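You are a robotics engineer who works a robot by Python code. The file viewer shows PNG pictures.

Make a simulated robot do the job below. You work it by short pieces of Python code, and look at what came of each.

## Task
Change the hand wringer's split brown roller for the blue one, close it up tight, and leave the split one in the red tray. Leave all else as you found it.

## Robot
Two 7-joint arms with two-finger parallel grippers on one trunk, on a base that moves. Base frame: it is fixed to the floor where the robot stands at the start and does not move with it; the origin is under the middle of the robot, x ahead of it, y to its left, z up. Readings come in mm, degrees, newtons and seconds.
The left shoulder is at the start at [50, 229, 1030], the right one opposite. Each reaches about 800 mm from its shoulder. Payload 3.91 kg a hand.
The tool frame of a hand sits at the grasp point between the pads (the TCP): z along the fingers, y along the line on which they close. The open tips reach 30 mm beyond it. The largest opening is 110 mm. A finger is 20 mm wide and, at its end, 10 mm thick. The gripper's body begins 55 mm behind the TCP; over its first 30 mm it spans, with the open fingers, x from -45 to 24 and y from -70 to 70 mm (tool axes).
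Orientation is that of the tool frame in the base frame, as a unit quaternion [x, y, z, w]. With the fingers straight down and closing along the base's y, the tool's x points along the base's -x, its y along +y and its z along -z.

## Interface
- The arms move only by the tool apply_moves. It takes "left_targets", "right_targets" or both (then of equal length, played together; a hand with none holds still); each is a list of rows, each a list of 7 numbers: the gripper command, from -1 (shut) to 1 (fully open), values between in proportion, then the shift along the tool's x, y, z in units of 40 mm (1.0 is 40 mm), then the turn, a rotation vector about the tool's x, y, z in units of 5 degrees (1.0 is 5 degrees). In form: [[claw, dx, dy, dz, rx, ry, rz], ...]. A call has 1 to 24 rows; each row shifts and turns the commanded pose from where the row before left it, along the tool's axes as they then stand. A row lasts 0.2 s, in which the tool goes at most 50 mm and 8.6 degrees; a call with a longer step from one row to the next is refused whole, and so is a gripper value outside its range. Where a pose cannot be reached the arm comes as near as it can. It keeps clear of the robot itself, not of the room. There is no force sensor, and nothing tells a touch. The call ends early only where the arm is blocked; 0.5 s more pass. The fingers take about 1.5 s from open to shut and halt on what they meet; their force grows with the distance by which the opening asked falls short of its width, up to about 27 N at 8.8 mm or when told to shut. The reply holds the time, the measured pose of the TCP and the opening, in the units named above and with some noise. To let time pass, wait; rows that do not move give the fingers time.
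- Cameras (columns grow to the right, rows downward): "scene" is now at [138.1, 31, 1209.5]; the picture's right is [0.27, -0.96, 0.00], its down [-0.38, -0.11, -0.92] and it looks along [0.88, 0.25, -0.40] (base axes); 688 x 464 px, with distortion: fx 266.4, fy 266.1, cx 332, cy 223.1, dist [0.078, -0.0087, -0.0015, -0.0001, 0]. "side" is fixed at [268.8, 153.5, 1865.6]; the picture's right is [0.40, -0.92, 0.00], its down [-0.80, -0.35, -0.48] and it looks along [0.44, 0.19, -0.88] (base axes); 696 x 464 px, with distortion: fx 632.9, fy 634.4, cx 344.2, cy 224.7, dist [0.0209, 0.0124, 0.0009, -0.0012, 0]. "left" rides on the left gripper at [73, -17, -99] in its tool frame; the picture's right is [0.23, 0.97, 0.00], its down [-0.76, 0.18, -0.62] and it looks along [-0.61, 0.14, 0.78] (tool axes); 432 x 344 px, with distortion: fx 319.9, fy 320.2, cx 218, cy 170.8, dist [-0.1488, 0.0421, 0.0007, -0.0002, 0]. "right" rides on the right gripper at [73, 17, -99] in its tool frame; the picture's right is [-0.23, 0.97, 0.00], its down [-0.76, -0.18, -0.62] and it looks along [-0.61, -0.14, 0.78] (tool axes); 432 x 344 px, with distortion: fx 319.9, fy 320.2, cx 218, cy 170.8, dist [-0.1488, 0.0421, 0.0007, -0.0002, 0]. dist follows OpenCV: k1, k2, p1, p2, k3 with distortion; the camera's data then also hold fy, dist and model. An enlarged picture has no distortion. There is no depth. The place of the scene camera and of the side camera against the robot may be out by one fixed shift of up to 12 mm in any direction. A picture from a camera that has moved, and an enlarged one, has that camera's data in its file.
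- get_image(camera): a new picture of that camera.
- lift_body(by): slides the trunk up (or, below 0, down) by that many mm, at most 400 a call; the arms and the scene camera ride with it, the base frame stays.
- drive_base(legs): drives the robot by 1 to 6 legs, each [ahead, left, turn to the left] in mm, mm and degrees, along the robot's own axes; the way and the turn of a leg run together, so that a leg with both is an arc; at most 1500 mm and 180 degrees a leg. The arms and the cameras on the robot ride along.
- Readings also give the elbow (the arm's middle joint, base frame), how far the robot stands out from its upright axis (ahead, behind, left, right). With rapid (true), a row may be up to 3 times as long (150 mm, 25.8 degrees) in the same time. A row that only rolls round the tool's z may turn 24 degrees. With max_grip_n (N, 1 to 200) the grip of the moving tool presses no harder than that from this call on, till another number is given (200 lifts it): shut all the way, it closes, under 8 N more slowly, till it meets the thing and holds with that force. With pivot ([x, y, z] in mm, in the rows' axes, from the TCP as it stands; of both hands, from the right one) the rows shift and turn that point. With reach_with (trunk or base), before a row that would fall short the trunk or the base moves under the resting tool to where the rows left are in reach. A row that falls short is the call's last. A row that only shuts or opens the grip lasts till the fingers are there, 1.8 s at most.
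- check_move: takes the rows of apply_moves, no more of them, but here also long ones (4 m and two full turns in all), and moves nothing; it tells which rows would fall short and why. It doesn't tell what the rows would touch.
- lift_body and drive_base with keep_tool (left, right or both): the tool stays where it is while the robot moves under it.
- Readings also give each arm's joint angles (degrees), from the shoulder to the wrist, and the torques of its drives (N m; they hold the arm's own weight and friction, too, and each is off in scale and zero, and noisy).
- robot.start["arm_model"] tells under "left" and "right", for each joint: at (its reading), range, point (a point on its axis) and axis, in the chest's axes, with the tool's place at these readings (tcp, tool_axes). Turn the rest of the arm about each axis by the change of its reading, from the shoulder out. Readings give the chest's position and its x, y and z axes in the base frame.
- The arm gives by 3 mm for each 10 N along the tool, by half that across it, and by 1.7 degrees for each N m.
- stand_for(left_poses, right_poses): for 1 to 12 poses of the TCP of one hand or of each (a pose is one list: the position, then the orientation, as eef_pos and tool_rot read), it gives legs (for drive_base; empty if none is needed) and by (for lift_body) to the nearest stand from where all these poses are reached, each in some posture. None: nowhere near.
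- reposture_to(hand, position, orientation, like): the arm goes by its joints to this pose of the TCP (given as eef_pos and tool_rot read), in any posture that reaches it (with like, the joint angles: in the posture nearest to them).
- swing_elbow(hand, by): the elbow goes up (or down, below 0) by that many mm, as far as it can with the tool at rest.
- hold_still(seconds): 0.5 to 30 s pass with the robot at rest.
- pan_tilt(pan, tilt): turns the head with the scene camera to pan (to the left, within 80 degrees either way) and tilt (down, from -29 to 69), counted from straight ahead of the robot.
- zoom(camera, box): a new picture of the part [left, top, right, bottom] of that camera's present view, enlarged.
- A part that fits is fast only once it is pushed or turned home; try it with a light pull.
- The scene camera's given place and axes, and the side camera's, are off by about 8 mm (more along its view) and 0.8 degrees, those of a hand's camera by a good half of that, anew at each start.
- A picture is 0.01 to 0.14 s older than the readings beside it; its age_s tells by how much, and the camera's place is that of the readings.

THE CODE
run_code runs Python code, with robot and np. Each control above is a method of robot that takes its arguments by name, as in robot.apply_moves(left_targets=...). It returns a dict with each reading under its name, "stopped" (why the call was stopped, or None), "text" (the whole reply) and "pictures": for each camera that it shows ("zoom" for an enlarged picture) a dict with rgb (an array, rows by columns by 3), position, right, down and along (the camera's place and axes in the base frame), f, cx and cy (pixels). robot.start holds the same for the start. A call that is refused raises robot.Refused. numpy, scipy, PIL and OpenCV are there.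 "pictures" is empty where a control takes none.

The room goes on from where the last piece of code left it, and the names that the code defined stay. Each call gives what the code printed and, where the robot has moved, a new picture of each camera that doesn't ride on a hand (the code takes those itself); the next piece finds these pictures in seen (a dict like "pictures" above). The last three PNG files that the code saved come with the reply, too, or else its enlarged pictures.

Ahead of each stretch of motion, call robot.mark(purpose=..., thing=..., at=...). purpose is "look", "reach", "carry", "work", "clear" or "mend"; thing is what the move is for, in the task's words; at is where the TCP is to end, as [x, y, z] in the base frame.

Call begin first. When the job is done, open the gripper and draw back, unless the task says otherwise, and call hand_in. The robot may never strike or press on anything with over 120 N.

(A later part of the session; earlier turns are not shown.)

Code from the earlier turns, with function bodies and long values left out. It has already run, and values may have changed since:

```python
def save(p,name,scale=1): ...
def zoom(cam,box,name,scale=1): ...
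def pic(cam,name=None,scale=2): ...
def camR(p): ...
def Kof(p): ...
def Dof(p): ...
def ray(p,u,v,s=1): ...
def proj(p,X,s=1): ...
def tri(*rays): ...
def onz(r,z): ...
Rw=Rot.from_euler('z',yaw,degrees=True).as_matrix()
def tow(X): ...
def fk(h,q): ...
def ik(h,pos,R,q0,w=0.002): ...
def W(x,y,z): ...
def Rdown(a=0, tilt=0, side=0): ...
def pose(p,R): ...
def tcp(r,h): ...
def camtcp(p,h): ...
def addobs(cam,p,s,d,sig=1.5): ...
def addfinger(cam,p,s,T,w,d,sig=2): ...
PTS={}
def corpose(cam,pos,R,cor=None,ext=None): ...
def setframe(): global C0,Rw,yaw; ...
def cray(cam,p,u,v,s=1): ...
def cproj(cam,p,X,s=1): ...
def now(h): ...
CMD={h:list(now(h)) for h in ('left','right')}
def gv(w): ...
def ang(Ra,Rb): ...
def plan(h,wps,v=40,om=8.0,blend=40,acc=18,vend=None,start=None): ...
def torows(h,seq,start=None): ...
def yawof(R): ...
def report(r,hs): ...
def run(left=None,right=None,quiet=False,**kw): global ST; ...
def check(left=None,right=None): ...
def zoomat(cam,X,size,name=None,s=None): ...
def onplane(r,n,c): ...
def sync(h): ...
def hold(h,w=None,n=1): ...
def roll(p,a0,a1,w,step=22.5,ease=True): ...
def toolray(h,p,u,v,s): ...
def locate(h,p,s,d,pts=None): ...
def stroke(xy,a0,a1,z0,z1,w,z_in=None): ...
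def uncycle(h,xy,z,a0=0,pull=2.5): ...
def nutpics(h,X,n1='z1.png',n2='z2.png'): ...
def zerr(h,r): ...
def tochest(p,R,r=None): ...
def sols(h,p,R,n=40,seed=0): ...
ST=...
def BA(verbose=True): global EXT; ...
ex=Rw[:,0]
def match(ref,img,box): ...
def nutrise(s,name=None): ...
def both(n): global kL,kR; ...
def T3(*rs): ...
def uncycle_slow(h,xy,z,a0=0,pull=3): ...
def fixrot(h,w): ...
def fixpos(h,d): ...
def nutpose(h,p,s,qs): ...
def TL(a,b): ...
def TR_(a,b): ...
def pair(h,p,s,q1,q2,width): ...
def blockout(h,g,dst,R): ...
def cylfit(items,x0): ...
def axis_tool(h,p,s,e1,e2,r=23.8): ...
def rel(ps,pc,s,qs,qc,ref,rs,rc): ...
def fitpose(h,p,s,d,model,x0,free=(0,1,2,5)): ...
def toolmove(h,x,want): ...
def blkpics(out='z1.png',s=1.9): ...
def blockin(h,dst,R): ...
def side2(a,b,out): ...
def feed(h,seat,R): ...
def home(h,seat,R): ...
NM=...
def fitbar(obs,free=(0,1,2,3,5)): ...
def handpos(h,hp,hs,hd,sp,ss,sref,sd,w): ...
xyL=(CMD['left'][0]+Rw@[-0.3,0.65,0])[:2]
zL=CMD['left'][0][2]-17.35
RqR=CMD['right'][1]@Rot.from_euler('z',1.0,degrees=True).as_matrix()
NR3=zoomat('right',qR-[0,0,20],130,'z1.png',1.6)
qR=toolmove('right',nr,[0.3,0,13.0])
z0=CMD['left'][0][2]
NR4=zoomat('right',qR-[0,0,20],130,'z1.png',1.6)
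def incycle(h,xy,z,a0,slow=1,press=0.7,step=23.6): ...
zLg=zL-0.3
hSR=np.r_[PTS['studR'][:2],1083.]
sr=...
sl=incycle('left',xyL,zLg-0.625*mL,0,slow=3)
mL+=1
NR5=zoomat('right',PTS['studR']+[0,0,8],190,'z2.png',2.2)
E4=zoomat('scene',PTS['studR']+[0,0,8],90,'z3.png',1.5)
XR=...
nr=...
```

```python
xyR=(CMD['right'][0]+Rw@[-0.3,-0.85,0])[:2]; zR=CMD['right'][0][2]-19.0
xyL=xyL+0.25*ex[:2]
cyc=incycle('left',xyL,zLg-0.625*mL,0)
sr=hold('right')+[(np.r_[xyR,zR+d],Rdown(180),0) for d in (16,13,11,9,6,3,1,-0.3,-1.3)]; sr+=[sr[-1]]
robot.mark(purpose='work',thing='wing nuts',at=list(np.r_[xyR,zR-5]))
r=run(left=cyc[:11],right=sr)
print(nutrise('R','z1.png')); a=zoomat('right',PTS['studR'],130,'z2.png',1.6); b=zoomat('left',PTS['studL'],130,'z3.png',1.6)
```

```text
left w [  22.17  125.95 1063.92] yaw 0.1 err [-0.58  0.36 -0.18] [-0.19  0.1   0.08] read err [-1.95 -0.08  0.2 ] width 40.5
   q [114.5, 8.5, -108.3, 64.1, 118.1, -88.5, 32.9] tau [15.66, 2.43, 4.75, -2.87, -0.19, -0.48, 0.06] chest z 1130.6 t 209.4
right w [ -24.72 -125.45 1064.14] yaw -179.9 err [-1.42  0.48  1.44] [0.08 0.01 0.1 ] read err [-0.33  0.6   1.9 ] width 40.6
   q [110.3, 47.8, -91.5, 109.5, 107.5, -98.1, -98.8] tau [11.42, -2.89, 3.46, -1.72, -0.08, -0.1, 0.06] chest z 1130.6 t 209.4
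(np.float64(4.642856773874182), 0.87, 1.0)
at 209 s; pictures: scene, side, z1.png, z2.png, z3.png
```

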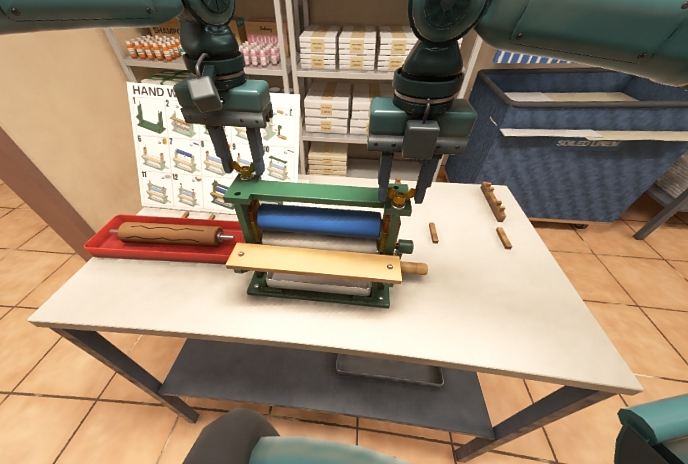

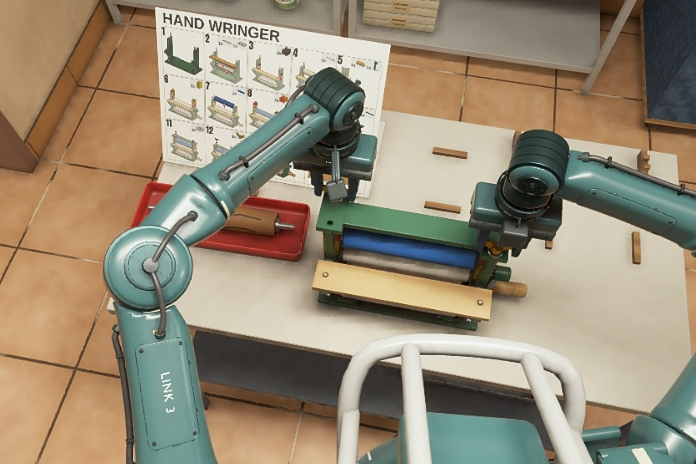

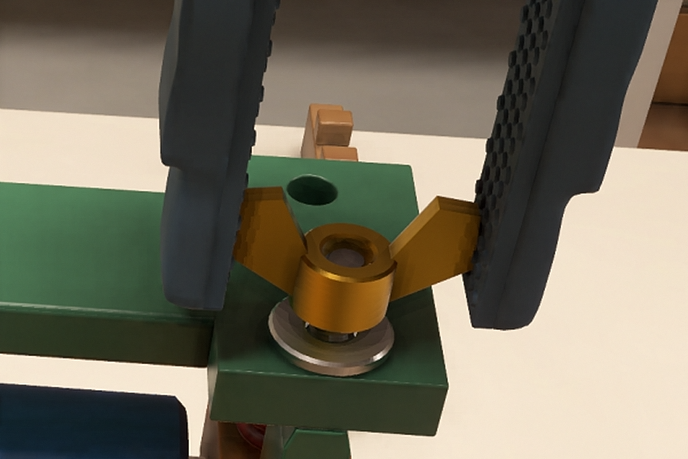

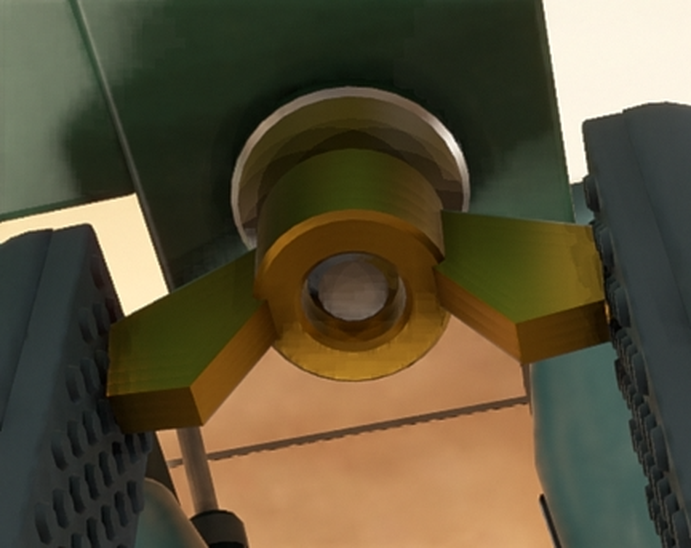

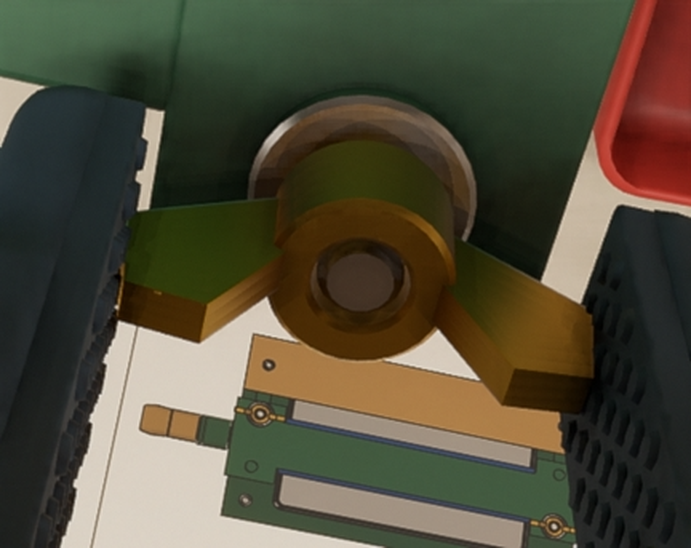

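```python
nl=fitpose('left',b,1.6,{'in-':(209,302),'if-':(202,343),'on-':(124,282),'in+':(514,368),'if+':(503,406),'on+':(594,377)},NM,[0,0,12,0,0,0])
z0=CMD['right'][0][2]
r=run(left=cyc[11:],right=stroke(xyR,180,0,z0,z0-0.9,0,z_in=z0-0.5)); mL+=1; mR=1
print('L',mL,nutrise('L'),'R',mR,nutrise('R'))
xyL=xyL+(Rdown(0)@np.array([nl[0],nl[1],0]))[:2]*0.7
xyR=xyR+0.5*ex[:2]
zRg=zR-0.3
def bothin(n):
    global mL,mR
    for i in range(n):
        r=run(left=incycle('left',xyL,zLg-0.625*mL,0),right=incycle('right',xyR,zRg-0.625*mR,180),quiet=True); mL+=1;mR+=1
        hL=nutrise('L','z1.png');hR=nutrise('R','z2.png')
        print('L',mL,np.round(hL,2),r['left_width'],r['left_joint torques'][3:],'%.1f'%yawof(now('left')[1]),'| R',mR,np.round(hR,2),r['right_width'],r['right_joint torques'][3:],'%.1f'%yawof(now('right')[1]))
        if abs(r['right_width']-40.6)>.8 or abs(r['left_width']-40.6)>.8 or abs(r['left_joint torques'][6]-.07)>.25 or abs(r['right_joint torques'][6]-.04)>.25: break
bothin(3)
```

```text
left pose in tool [-0.05 -0.16 12.95  0.    0.    0.67] rms 0.13
left w [  23.57  125.95 1062.75] yaw 179.9 err [ 0.81  0.36 -0.35] [ 0.18 -0.08 -0.13] read err [-0.19 -0.97  0.6 ] width 40.5
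   q [105.9, 9.9, -93.1, 64.1, 104.2, -96.6, -144.1] tau [15.41, 0.98, 5.39, -0.84, 0.3, -0.72, -0.02] chest z 1131.5 t 211.6
right w [ -22.53 -125.79 1063.04] yaw 0.2 err [0.77 0.14 1.24] [ 0.06 -0.36  0.16] read err [-0.22  0.16  2.2 ] width 40.6
   q [124.7, 46.0, -109.8, 109.6, 113.8, -88.0, 77.4] tau [11.01, -3.86, 3.37, -1.88, 0.57, -0.11, 0.11] chest z 1131.5 t 211.6
L 3 (np.float64(2.8556101099053204), 0.91, 0.99) R 1 (np.float64(3.9775508489248983), 0.85, 1.0)
L 4 [2.31 0.93 0.99] 40.5 [-0.68, 0.48, -0.74, 0.02] 179.8 | R 2 [3.53 0.85 1.  ] 40.6 [-2.4, -0.19, -0.46, 0.11] 0.3
L 5 [1.68 0.96 0.99] 40.4 [-1.07, -0.04, 0.04, -0.01] -180.0 | R 3 [2.82 0.83 1.  ] 40.6 [-1.54, 0.57, -0.12, 0.1] -0.1
L 6 [1.24 0.97 0.99] 40.5 [-0.9, 0.26, -0.55, -0.01] 179.7 | R 4 [2.32 0.81 1.  ] 40.6 [-2.2, -0.06, 0.06, 0.05] 0.2
at 228 s; pictures: scene, side, z1.png, z2.png
```

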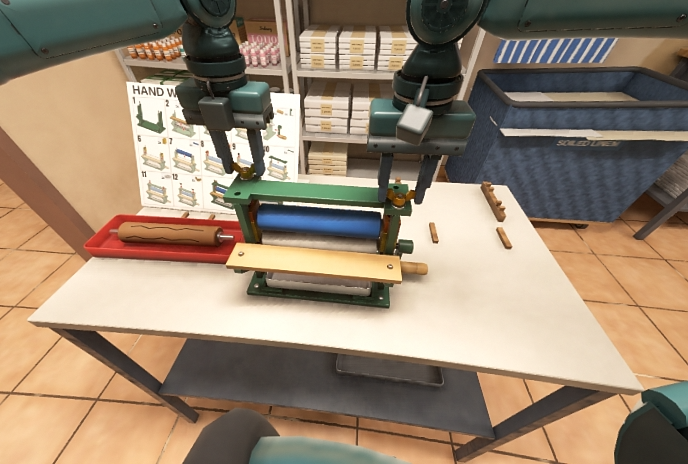

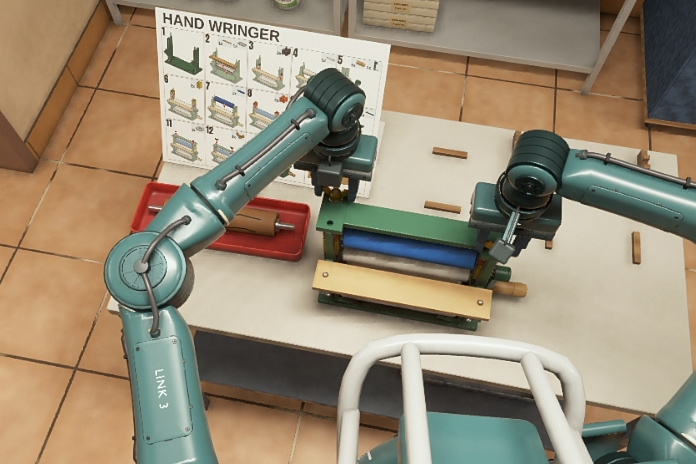

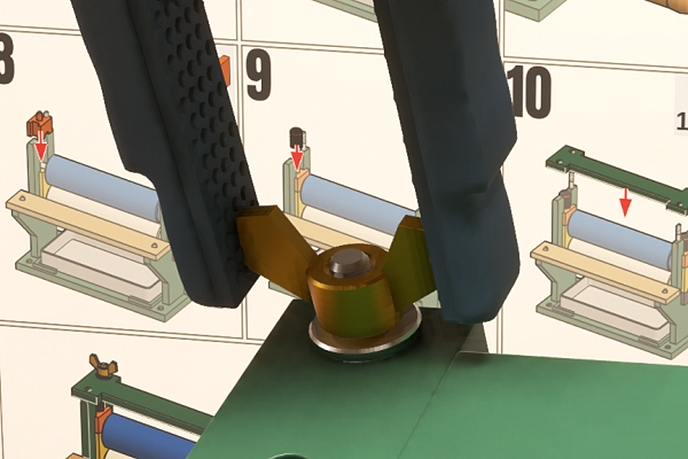

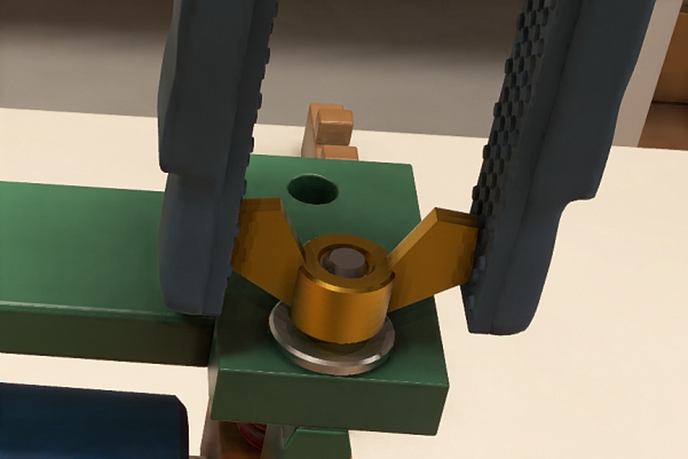

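```python
bothin(1)
def lastcycle(h,xy,z,a0,upto=150):
    seq=hold(h,54)+stroke(xy,a0-180,a0,CMD[h][0][2],z,54)
    seq+=[(seq[-1][0],seq[-1][1],0)]
    p=np.r_[xy,z-0.7]
    seq+=[(p,Rdown(a0-8),0)]+[(p,Rdown(a0-a),0) for a in (30,52,74,95,114,130,143,153,161,168)]
    return seq
sl=lastcycle('left',xyL,zLg-0.625*mL,0); sr=incycle('right',xyR,zRg-0.625*mR,180)
r=run(left=sl,right=sr); mR+=1
print(nutrise('R','z2.png')); a=zoomat('left',PTS['studL'],130,'z1.png',1.6); b=zoomat('scene',PTS['studL']+[0,0,0],80,'z3.png',1.5)
```

```text
L 7 [0.93 0.98 0.98] 40.5 [-1.22, 0.08, -1.17, 0.0] 179.8 | R 5 [1.56 0.78 1.  ] 40.6 [-3.58, -0.53, 0.16, 0.01] 0.0
left w [  22.79  126.55 1060.99] yaw -168.2 err [0.   1.07 0.72] [-0.01 -0.09 -0.2 ] read err [-0.67 -0.05 -0.78] width 40.6
   q [105.7, 10.0, -93.0, 64.3, 104.1, -96.3, -132.1] tau [14.01, 1.09, 4.84, -0.89, 0.19, -0.96, -0.02] chest z 1129.4 t 239.5
right w [ -23.56 -124.76 1060.67] yaw 0.0 err [-0.76  1.17  1.09] [ 0.18 -0.01  0.01] read err [-0.82  1.62  1.83] width 40.6
   q [124.0, 46.2, -109.2, 109.6, 113.7, -88.3, 77.7] tau [10.78, -3.5, 3.06, -2.01, -0.05, -0.04, 0.09] chest z 1129.4 t 239.5
(np.float64(1.0012213403112087), 0.76, 1.0)
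at 239 s; pictures: scene, side, z2.png, z1.png, z3.png
```

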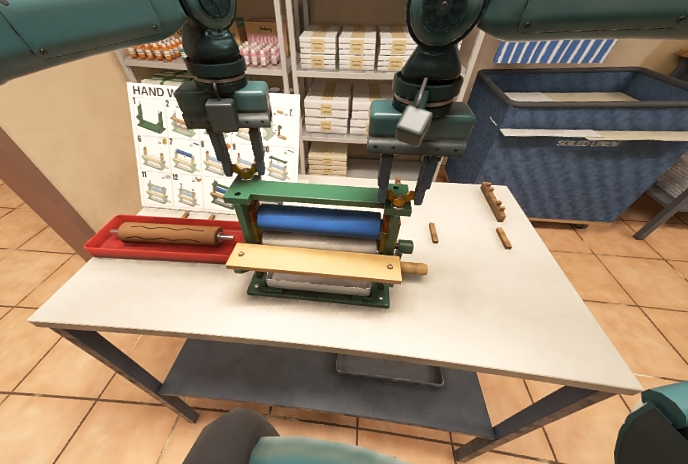

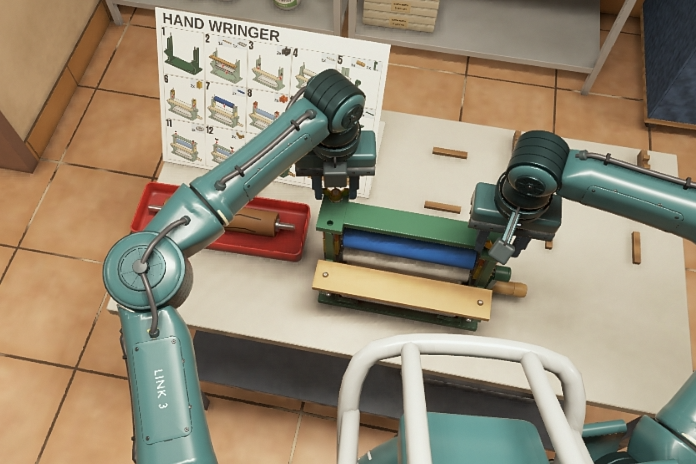

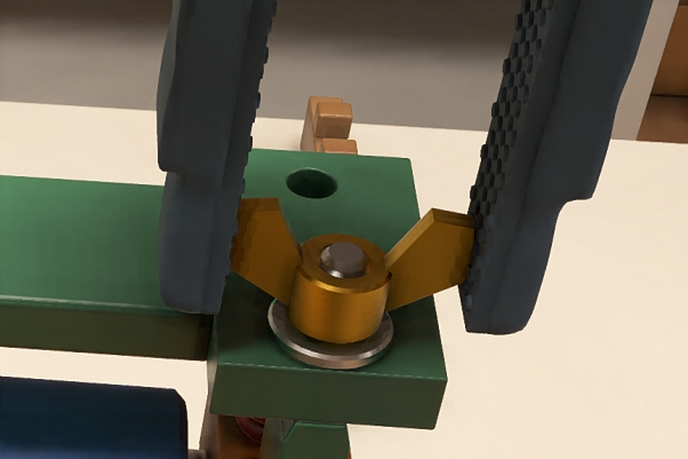

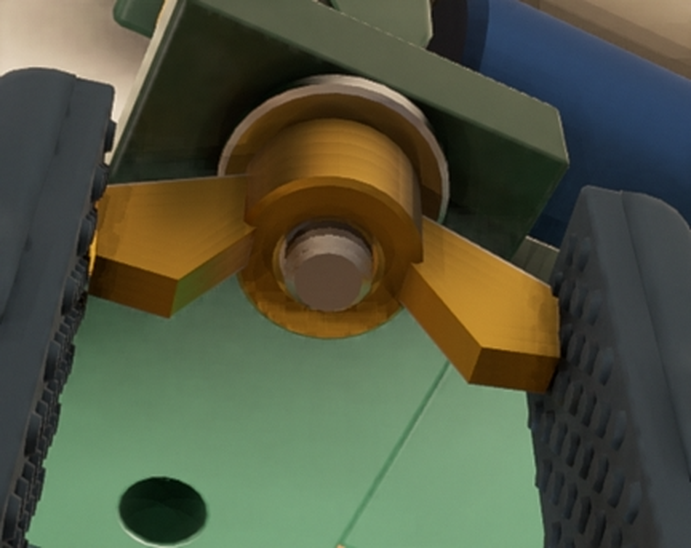

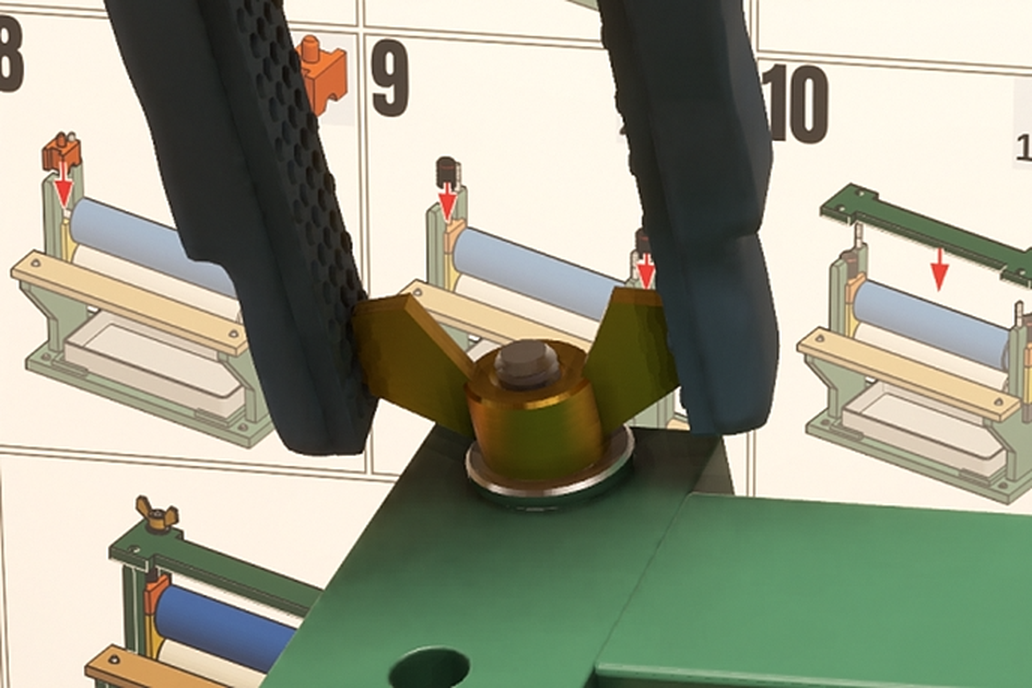

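```python
def nudge(h,a,t0,n=2):
    a0=yawof(CMD[h][1]); a0=a+((a0-a+180)%360-180)
    r=run(**{h:[(CMD[h][0].copy(),Rdown(a0+(a-a0)*k/n),0) for k in range(1,n+1)]},quiet=True)
    y=yawof(now(h)[1]); lag=(y-a+180)%360-180; tq=r[h+'_joint torques'][6]-t0
    print(h,'cmd',a,'lag %.2f'%lag,'torque %.2f'%tq,'width',r[h+'_width']); return tq,lag,r[h+'_width']
for a_ in (-178,-184,-190,-196,-202):
    tq,lag,w=nudge('left',a_,0.07)
    if abs(tq)>0.2 or lag>0.6 or abs(w-40.55)>.3: break
a=zoomat('left',PTS['studL'],130,'z1.png',1.6); b=zoomat('scene',PTS['studL']+[0,0,0],80,'z3.png',1.5)
```

```text
left cmd -178 lag -0.19 torque -0.14 width 40.6
left cmd -184 lag 0.12 torque -0.13 width 40.6
left cmd -190 lag 0.07 torque -0.21 width 40.7
at 242 s; pictures: scene, side, z1.png, z3.png
```

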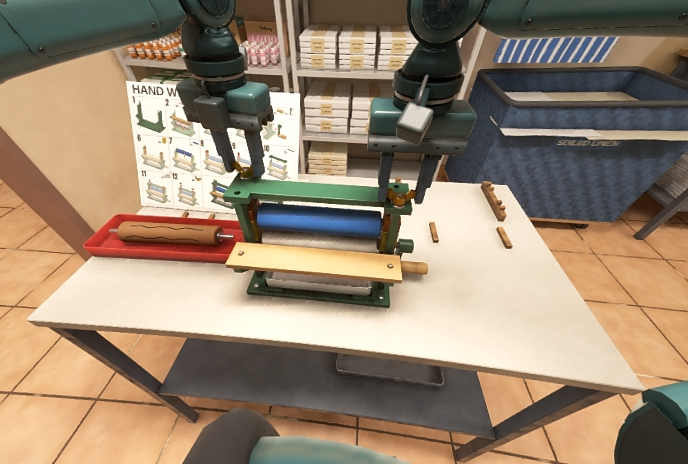

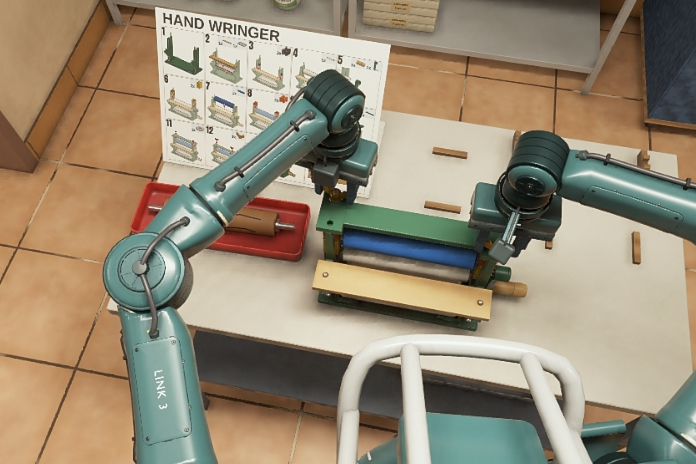

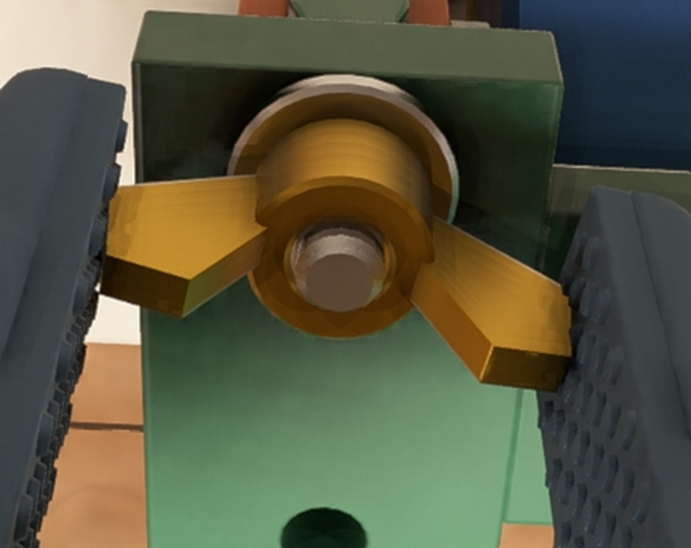

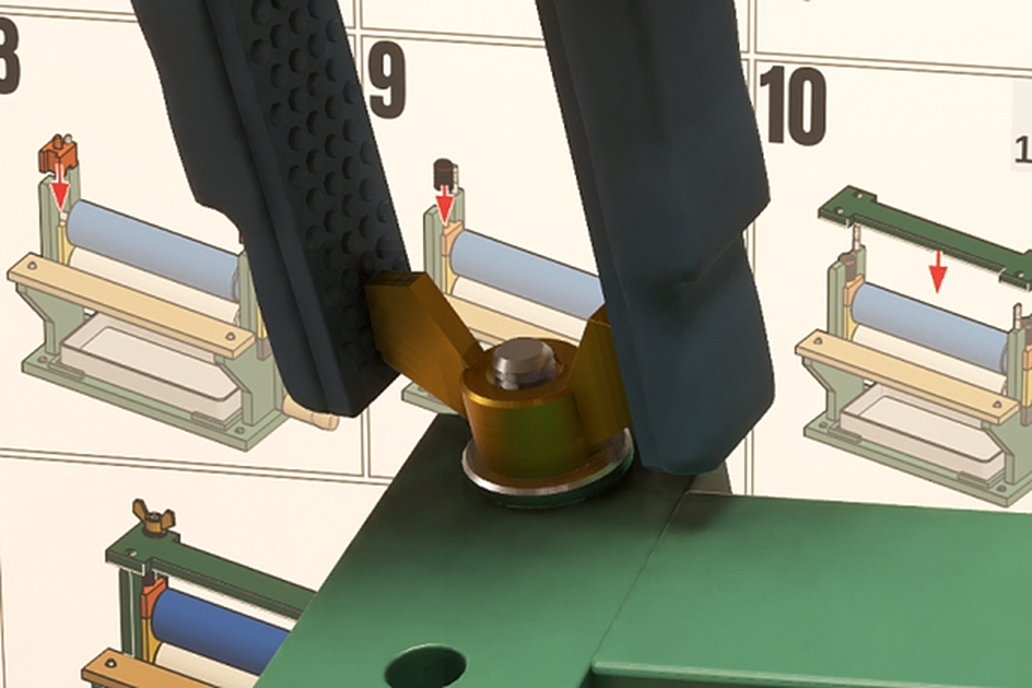

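```python
for a_ in (-197,-204):
    tq,lag,w=nudge('left',a_,0.07)
    if abs(tq)>0.6 or lag>1.2 or abs(w-40.55)>.6: break
print(ST['left_joint angles'])
a=zoomat('left',PTS['studL'],130,'z1.png',1.6); b=zoomat('scene',PTS['studL']+[0,0,0],80,'z3.png',1.5)
```

```text
left cmd -197 lag 0.49 torque -0.31 width 40.7
left cmd -204 lag 0.53 torque -0.37 width 40.7
[104.7, 9.9, -90.9, 63.8, 102.6, -97.8, -167.3]
at 243 s; pictures: scene, side, z1.png, z3.png
```

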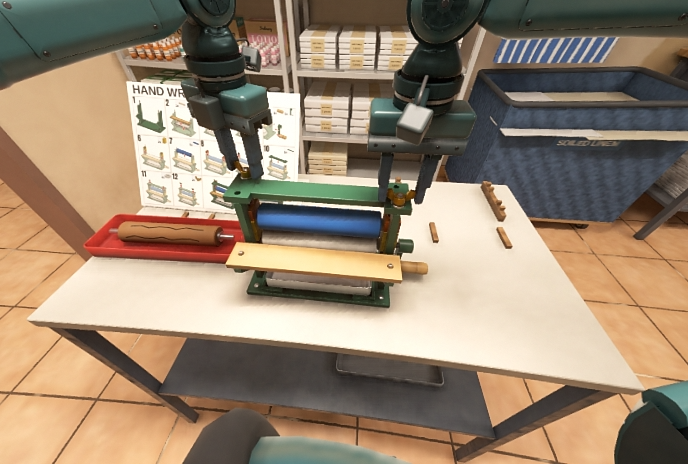

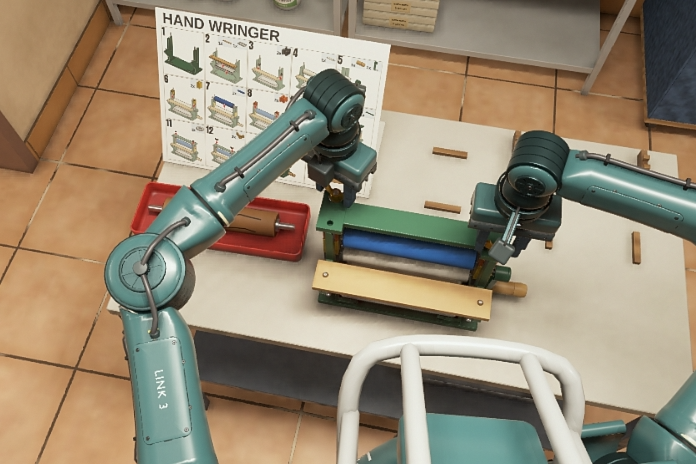

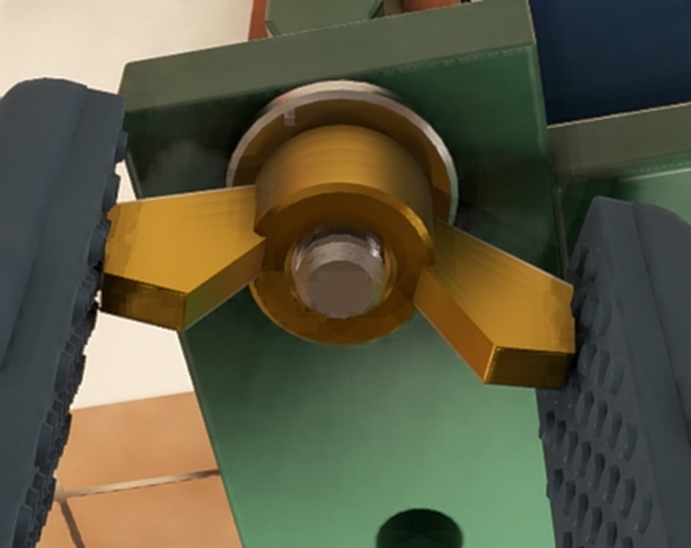

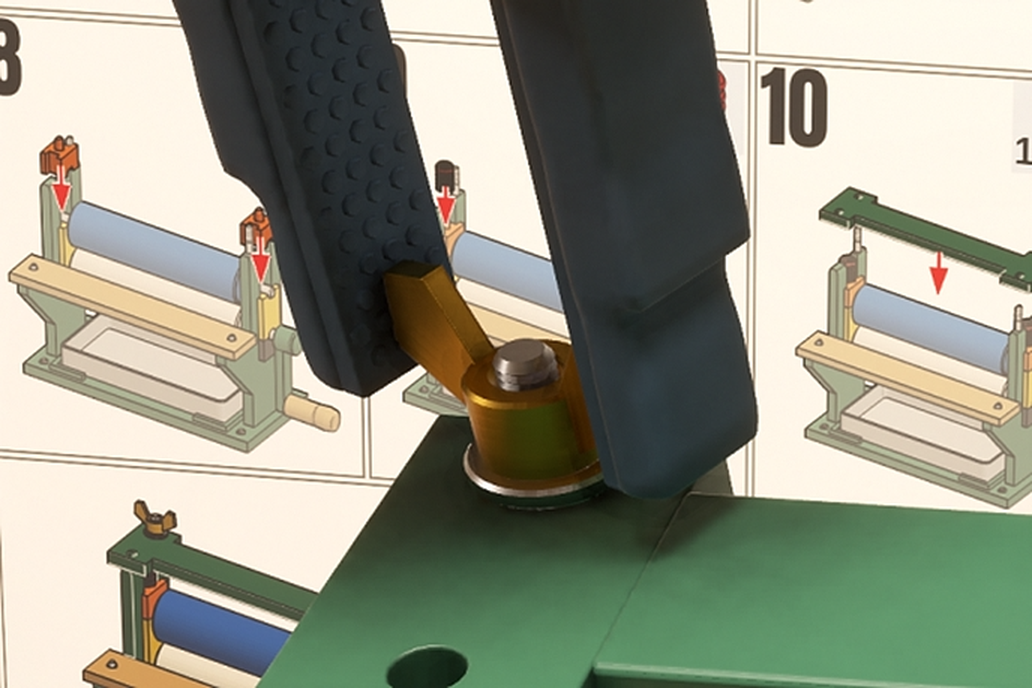

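```python
pl_=CMD['left'][0].copy(); zg=zLg-0.625*8.1
sl=[(pl_,Rdown(-203),0),(pl_,Rdown(-203),54)]+[(np.r_[xyL,zg],Rdown(-195),54)]+roll(np.r_[xyL,zg],-195,-22,54,step=23.6)
sr=hold('right')+incycle('right',xyR,zRg-0.625*mR,180)
r=run(left=sl,right=sr); mR+=1
print(nutrise('R','z2.png')); a=zoomat('left',PTS['studL'],130,'z1.png',1.6)
```

```text
left w [  21.94  125.73 1059.75] yaw -22.0 err [-0.86  0.24 -0.53] [ 0.03 -0.05 -0.04] read err [-1.32  0.29 -0.29] width 53.4
   q [112.3, 9.1, -104.8, 64.5, 114.4, -90.0, 11.8] tau [16.09, 0.89, 5.57, -2.34, 0.03, 0.03, 0.07] chest z 1128.4 t 248.5
right w [ -23.99 -124.99 1059.67] yaw 0.0 err [-1.19  0.94  0.72] [-0.03 -0.05  0.03] read err [-0.52  0.12  1.25] width 40.6
   q [123.7, 46.2, -109.0, 109.6, 113.5, -88.5, 77.7] tau [12.44, -3.91, 3.87, -2.48, 0.02, 0.1, 0.09] chest z 1128.4 t 248.5
(np.float64(0.4366230415418979), 0.73, 1.0)
at 248 s; pictures: scene, side, z2.png, z1.png
```

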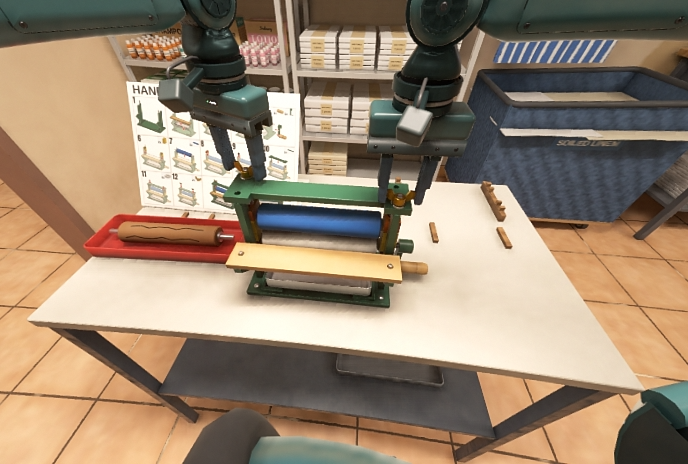

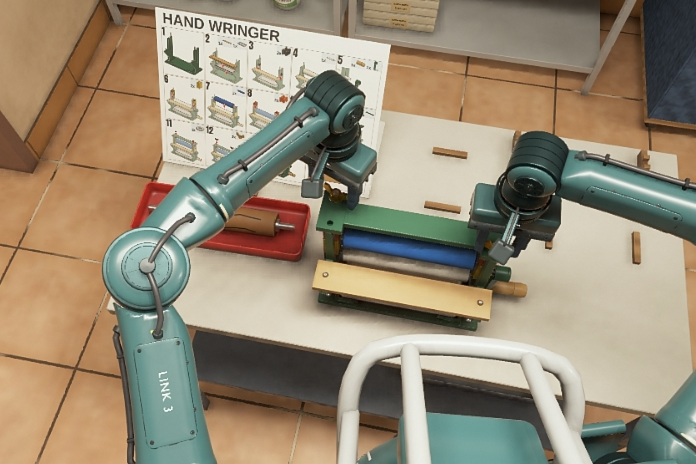

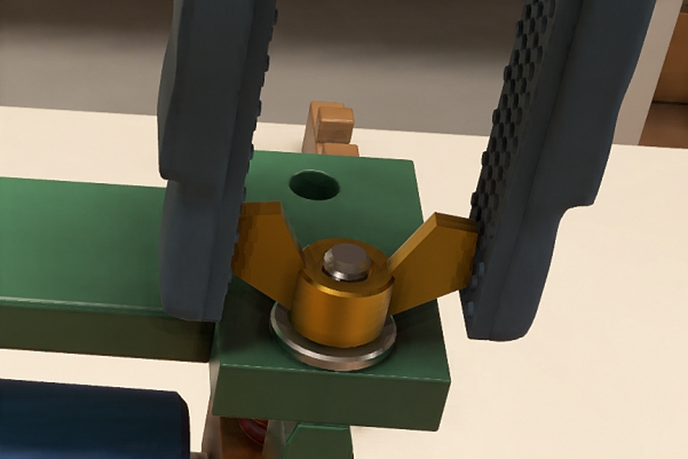

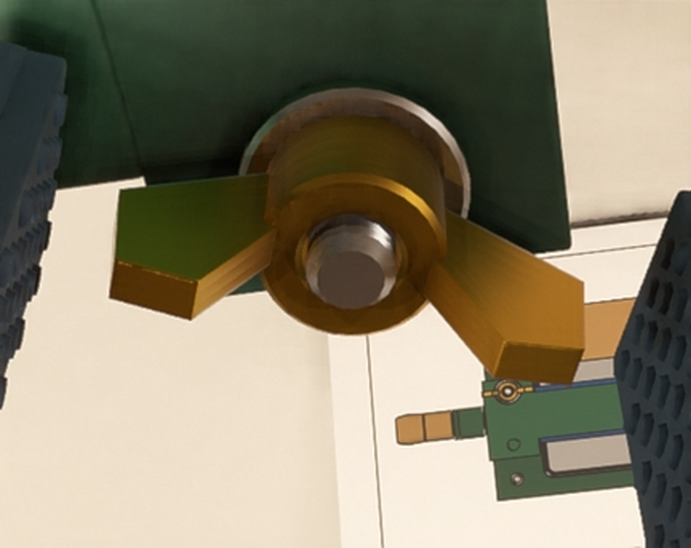

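```python
nl=fitpose('left',a,1.6,{'in-':(197,280),'if-':(191,321),'on-':(113,261),'of-':(109,297),'in+':(505,341),'if+':(494,378),'on+':(585,348),'of+':(573,384)},NM,[0,0,12,0,0,0])
zg=zRg-0.625*mR
sr=hold('right',54)+stroke(xyR,0,180,CMD['right'][0][2],zg,54); sr+=[(sr[-1][0],sr[-1][1],0)]
p=np.r_[xyR,zg-0.7]
sr+=[(p,Rdown(172),0)]+[(p,Rdown(a_),0) for a_ in (149,126,103,80,57,35,17,4,-4,-12,-19)]
pl_=CMD['left'][0]+CMD['left'][1]@np.array([nl[0]*.7,nl[1]*.7,0]); aL=-22-nl[5]
sl=[(CMD['left'][0].copy(),CMD['left'][1],54)]+[(pl_,Rdown(aL),54)]*9+[(pl_,Rdown(aL),0)]*10+[(pl_,Rdown(aL-d),0) for d in (4,8,12)]
print(len(sl),len(sr))
r=run(left=sl,right=sr)
a=zoomat('left',PTS['studL'],130,'z1.png',1.6); b=zoomat('right',PTS['studR'],130,'z2.png',1.6)
```

```text
left pose in tool [-0.11 -0.51 12.36  0.    0.   -0.47] rms 0.17
23 23
left w [  22.63  125.89 1060.04] yaw -33.2 err [-0.1   0.77 -0.25] [-0.2  -0.04  0.3 ] read err [-1.18  0.54  0.11] width 40.4
   q [111.2, 9.4, -103.1, 64.7, 112.9, -90.6, 1.2] tau [15.23, 1.61, 5.7, -1.97, -0.16, -0.16, -0.17] chest z 1131.0 t 254.5
right w [ -23.49 -125.82 1058.85] yaw -18.3 err [-0.7   0.11  0.23] [-0.12  0.03  0.69] read err [-1.03  0.13  1.17] width 40.6
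   q [124.2, 46.1, -110.0, 109.9, 113.6, -87.6, 96.0] tau [12.63, -2.08, 3.38, -2.83, -0.08, -0.36, 0.45] chest z 1131.0 t 254.5
at 254 s; pictures: scene, side, z1.png, z2.png
```

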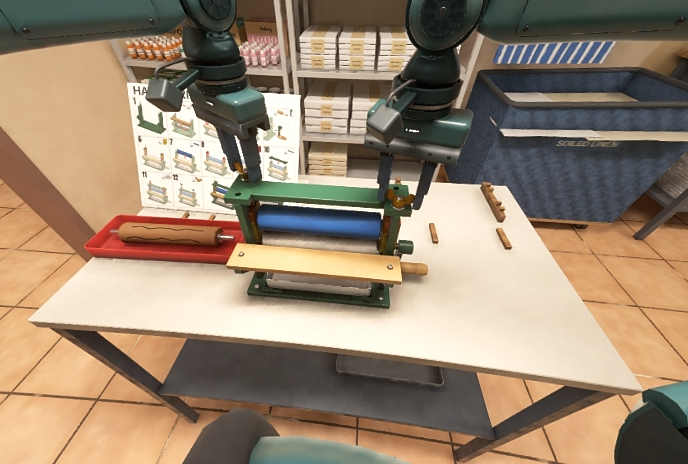

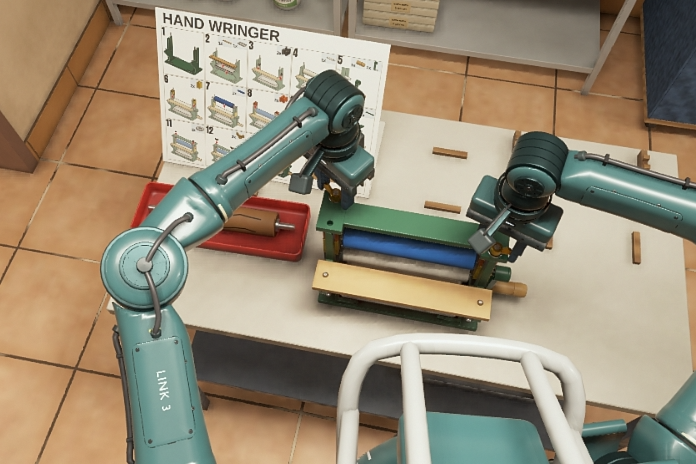

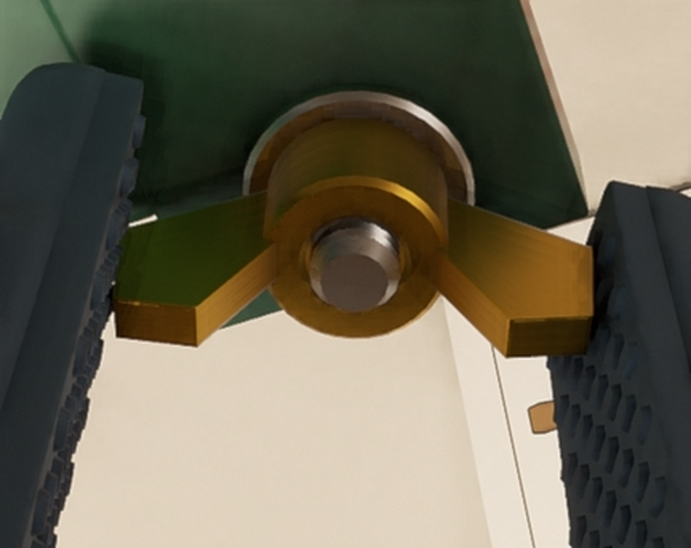

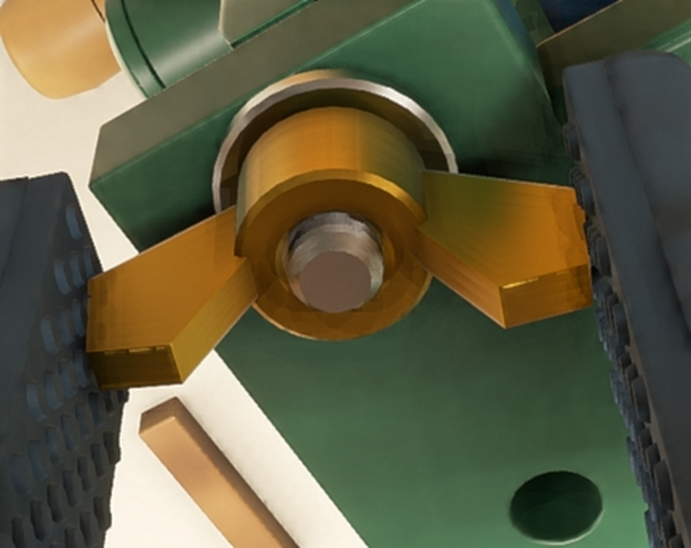

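```python
nl=fitpose('left',a,1.6,{'in-':(196,306),'if-':(197,347),'on-':(115,304),'of-':(117,337),'in+':(510,319),'if+':(507,357),'on+':(592,315),'of+':(587,354)},NM,[0,0,12,0,0,0])
nr=fitpose('right',b,1.6,{'in-':(171,346),'if-':(183,383),'on-':(87,351),'of-':(100,389),'in+':(499,288),'if+':(505,329),'on+':(587,264),'of+':(592,308)},NM,[0,0,12,0,0,0])
print('nut angles',yawof(now('left')[1])-nl[5],yawof(now('right')[1])-nr[5])
for a_ in (-23,-27):
    tq,lag,w=nudge('right',a_,0.04)
b=zoomat('right',PTS['studR'],130,'z2.png',1.6)
```

```text
left pose in tool [ -0.36  -0.13  13.15   0.     0.   -11.04] rms 0.16
right pose in tool [-0.25 -0.02 12.78  0.    0.    1.18] rms 0.17
nut angles -22.185506209487368 -19.49074068798415
right cmd -23 lag 0.93 torque 0.44 width 40.6
right cmd -27 lag 0.92 torque 0.41 width 40.4
at 256 s; pictures: scene, side, z2.png
```

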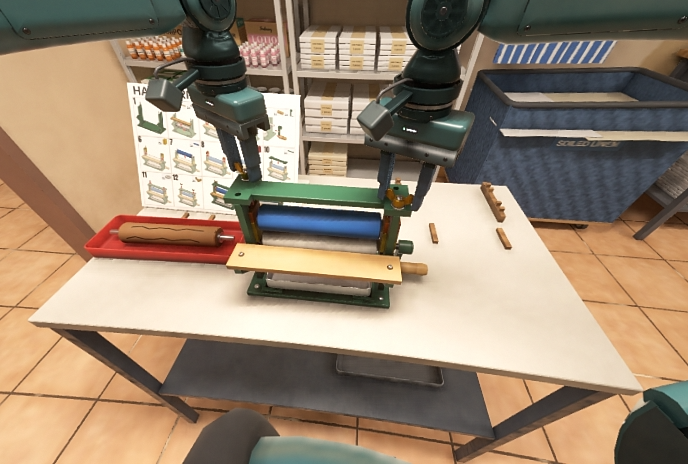

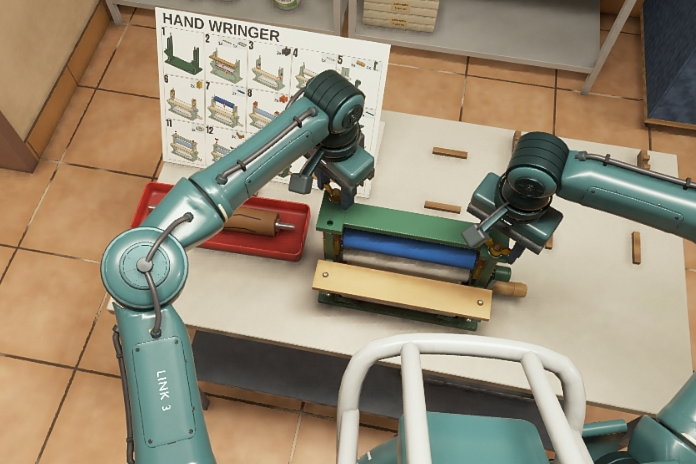

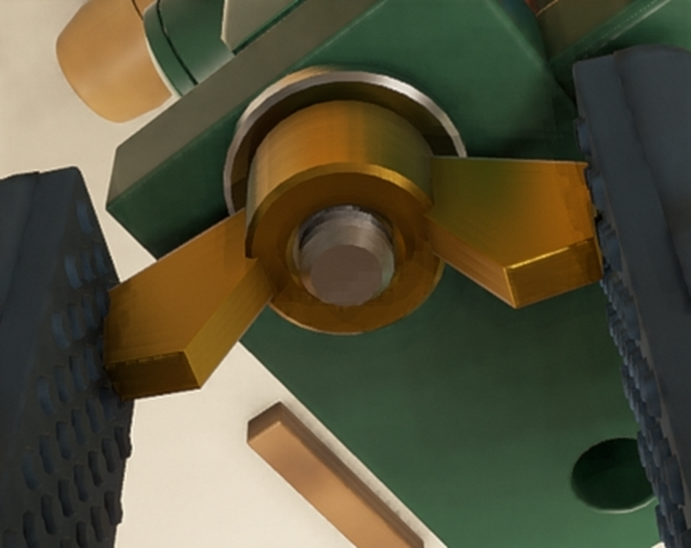

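```python
def rehub(h,dz):
    a0=yawof(CMD[h][1]); p0=CMD[h][0].copy(); p=p0-[0,0,dz]
    s=[(p0,Rdown(a0+1),0),(p0,Rdown(a0+1),54),(p,Rdown(a0+9),54)]+roll(p,a0+9,44,54,step=23.6)
    return s
sl=rehub('left',2.5); sr=rehub('right',1.2); n=max(len(sl),len(sr)); sl+=[sl[-1]]*(n-len(sl)); sr+=[sr[-1]]*(n-len(sr))
sl+=[sl[-1],(sl[-1][0],sl[-1][1],0)]; sr+=[sr[-1],(sr[-1][0],sr[-1][1],0)]
check(left=sl,right=sr)
r=run(left=sl,right=sr)
a=zoomat('left',PTS['studL'],130,'z1.png',1.6); b=zoomat('right',PTS['studR'],130,'z2.png',1.6)
```

```text
every row is in reach
left w [  22.44  124.23 1058.22] yaw 44.1 err [-0.29 -0.9   0.43] [0.11 0.43 0.13] read err [-0.56 -0.41 -0.29] width 15.0
   q [115.7, 7.6, -111.7, 64.2, 120.8, -86.5, 76.1] tau [15.38, 1.16, 4.97, -2.78, 0.07, -0.32, 0.08] chest z 1130.1 t 258.7
right w [ -24.23 -126.31 1056.94] yaw 44.3 err [-1.44 -0.38 -0.48] [0.33 0.26 0.32] read err [-1.45  1.55  1.28] width 15.0
   q [119.0, 47.4, -103.4, 109.9, 111.2, -91.2, 34.7] tau [12.17, -2.57, 3.95, -2.7, -0.26, -0.18, 0.03] chest z 1130.1 t 258.7
at 259 s; pictures: scene, side, z1.png, z2.png
```

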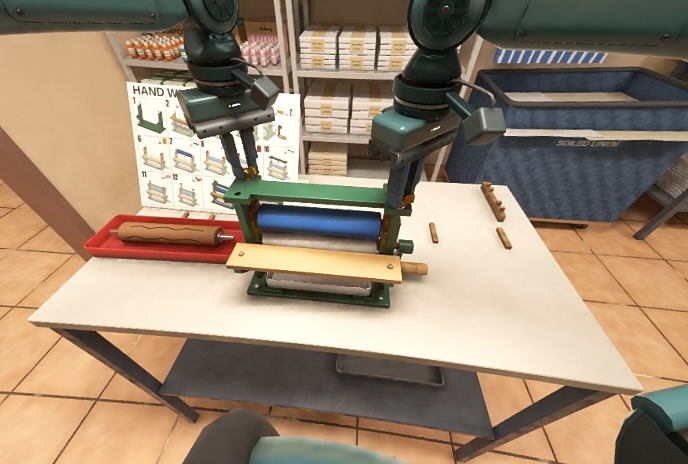

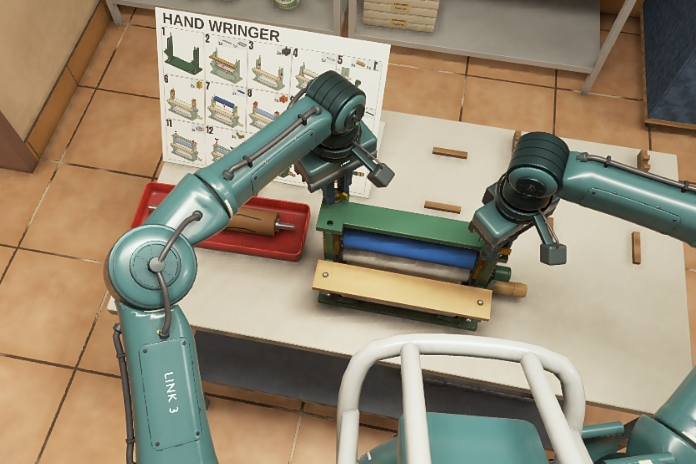

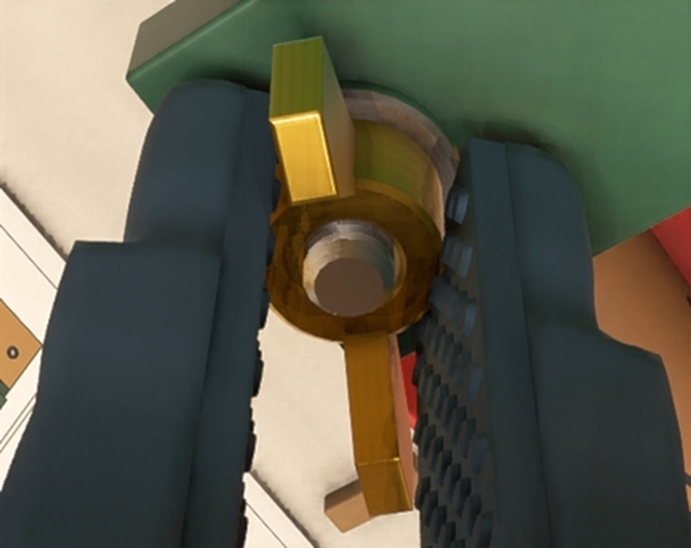

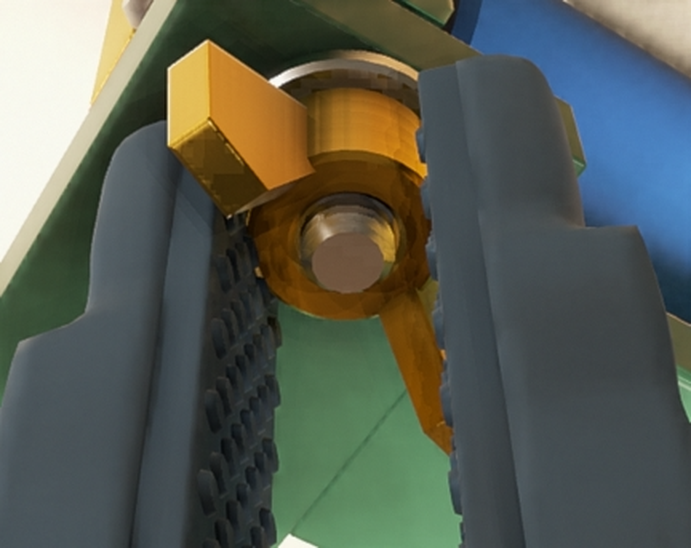

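```python
robot.mark(purpose='work',thing='wing nuts',at=[float(x) for x in CMD['left'][0]])
T0={'left':0.07,'right':0.04}
AA={'left':44.,'right':44.}
def twist(d):
    # d: {hand: degrees clockwise}
    n=max(1,int(np.ceil(max(d.values())/4)))
    seq={h:[(CMD[h][0].copy(),Rdown(AA[h]-d[h]*k/n),0) for k in range(1,n+1)] for h in d}
    r=run(**seq,quiet=True); out={}
    for h in d:
        AA[h]-=d[h]
        y=yawof(now(h)[1]); lag=(y-AA[h]+180)%360-180; tq=r[h+'_joint torques'][6]-T0[h]
        print(h,'cmd',AA[h],'lag %.2f'%lag,'torque %.2f'%tq,'width',r[h+'_width']); out[h]=(tq,lag,r[h+'_width'])
    return out
o=twist({'left':8,'right':8})
```

```text
left cmd 36.0 lag 0.62 torque -0.43 width 15.5
right cmd 36.0 lag 1.10 torque 0.47 width 15.2
at 259 s; pictures: scene, side
```

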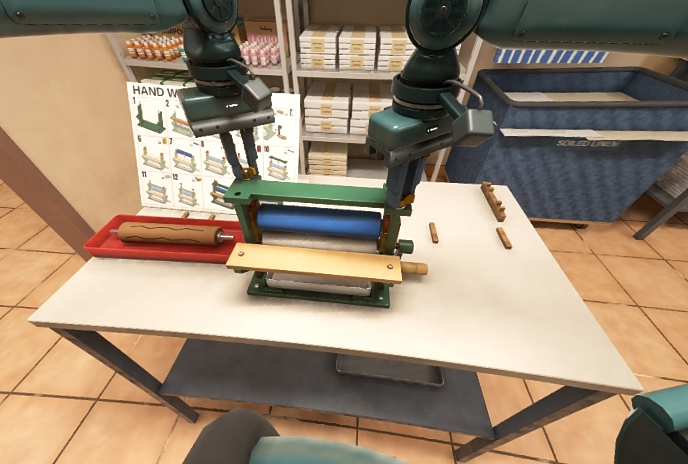

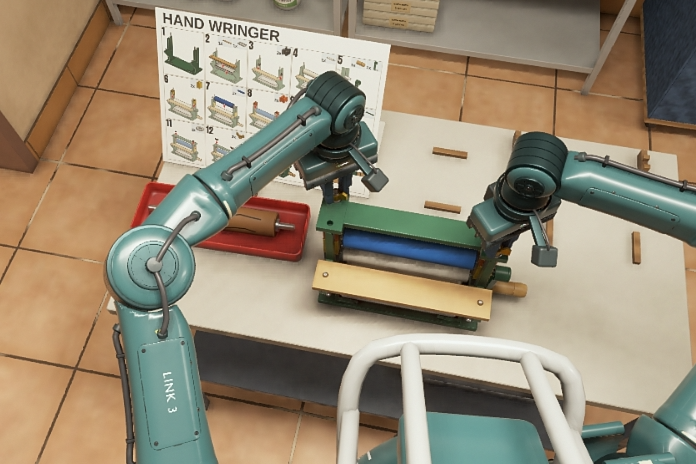

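```python
o=twist({'left':4,'right':4})
```

```text
left cmd 32.0 lag 0.93 torque -0.51 width 15.6
right cmd 32.0 lag 1.29 torque 0.50 width 15.3
at 260 s; pictures: scene, side
```

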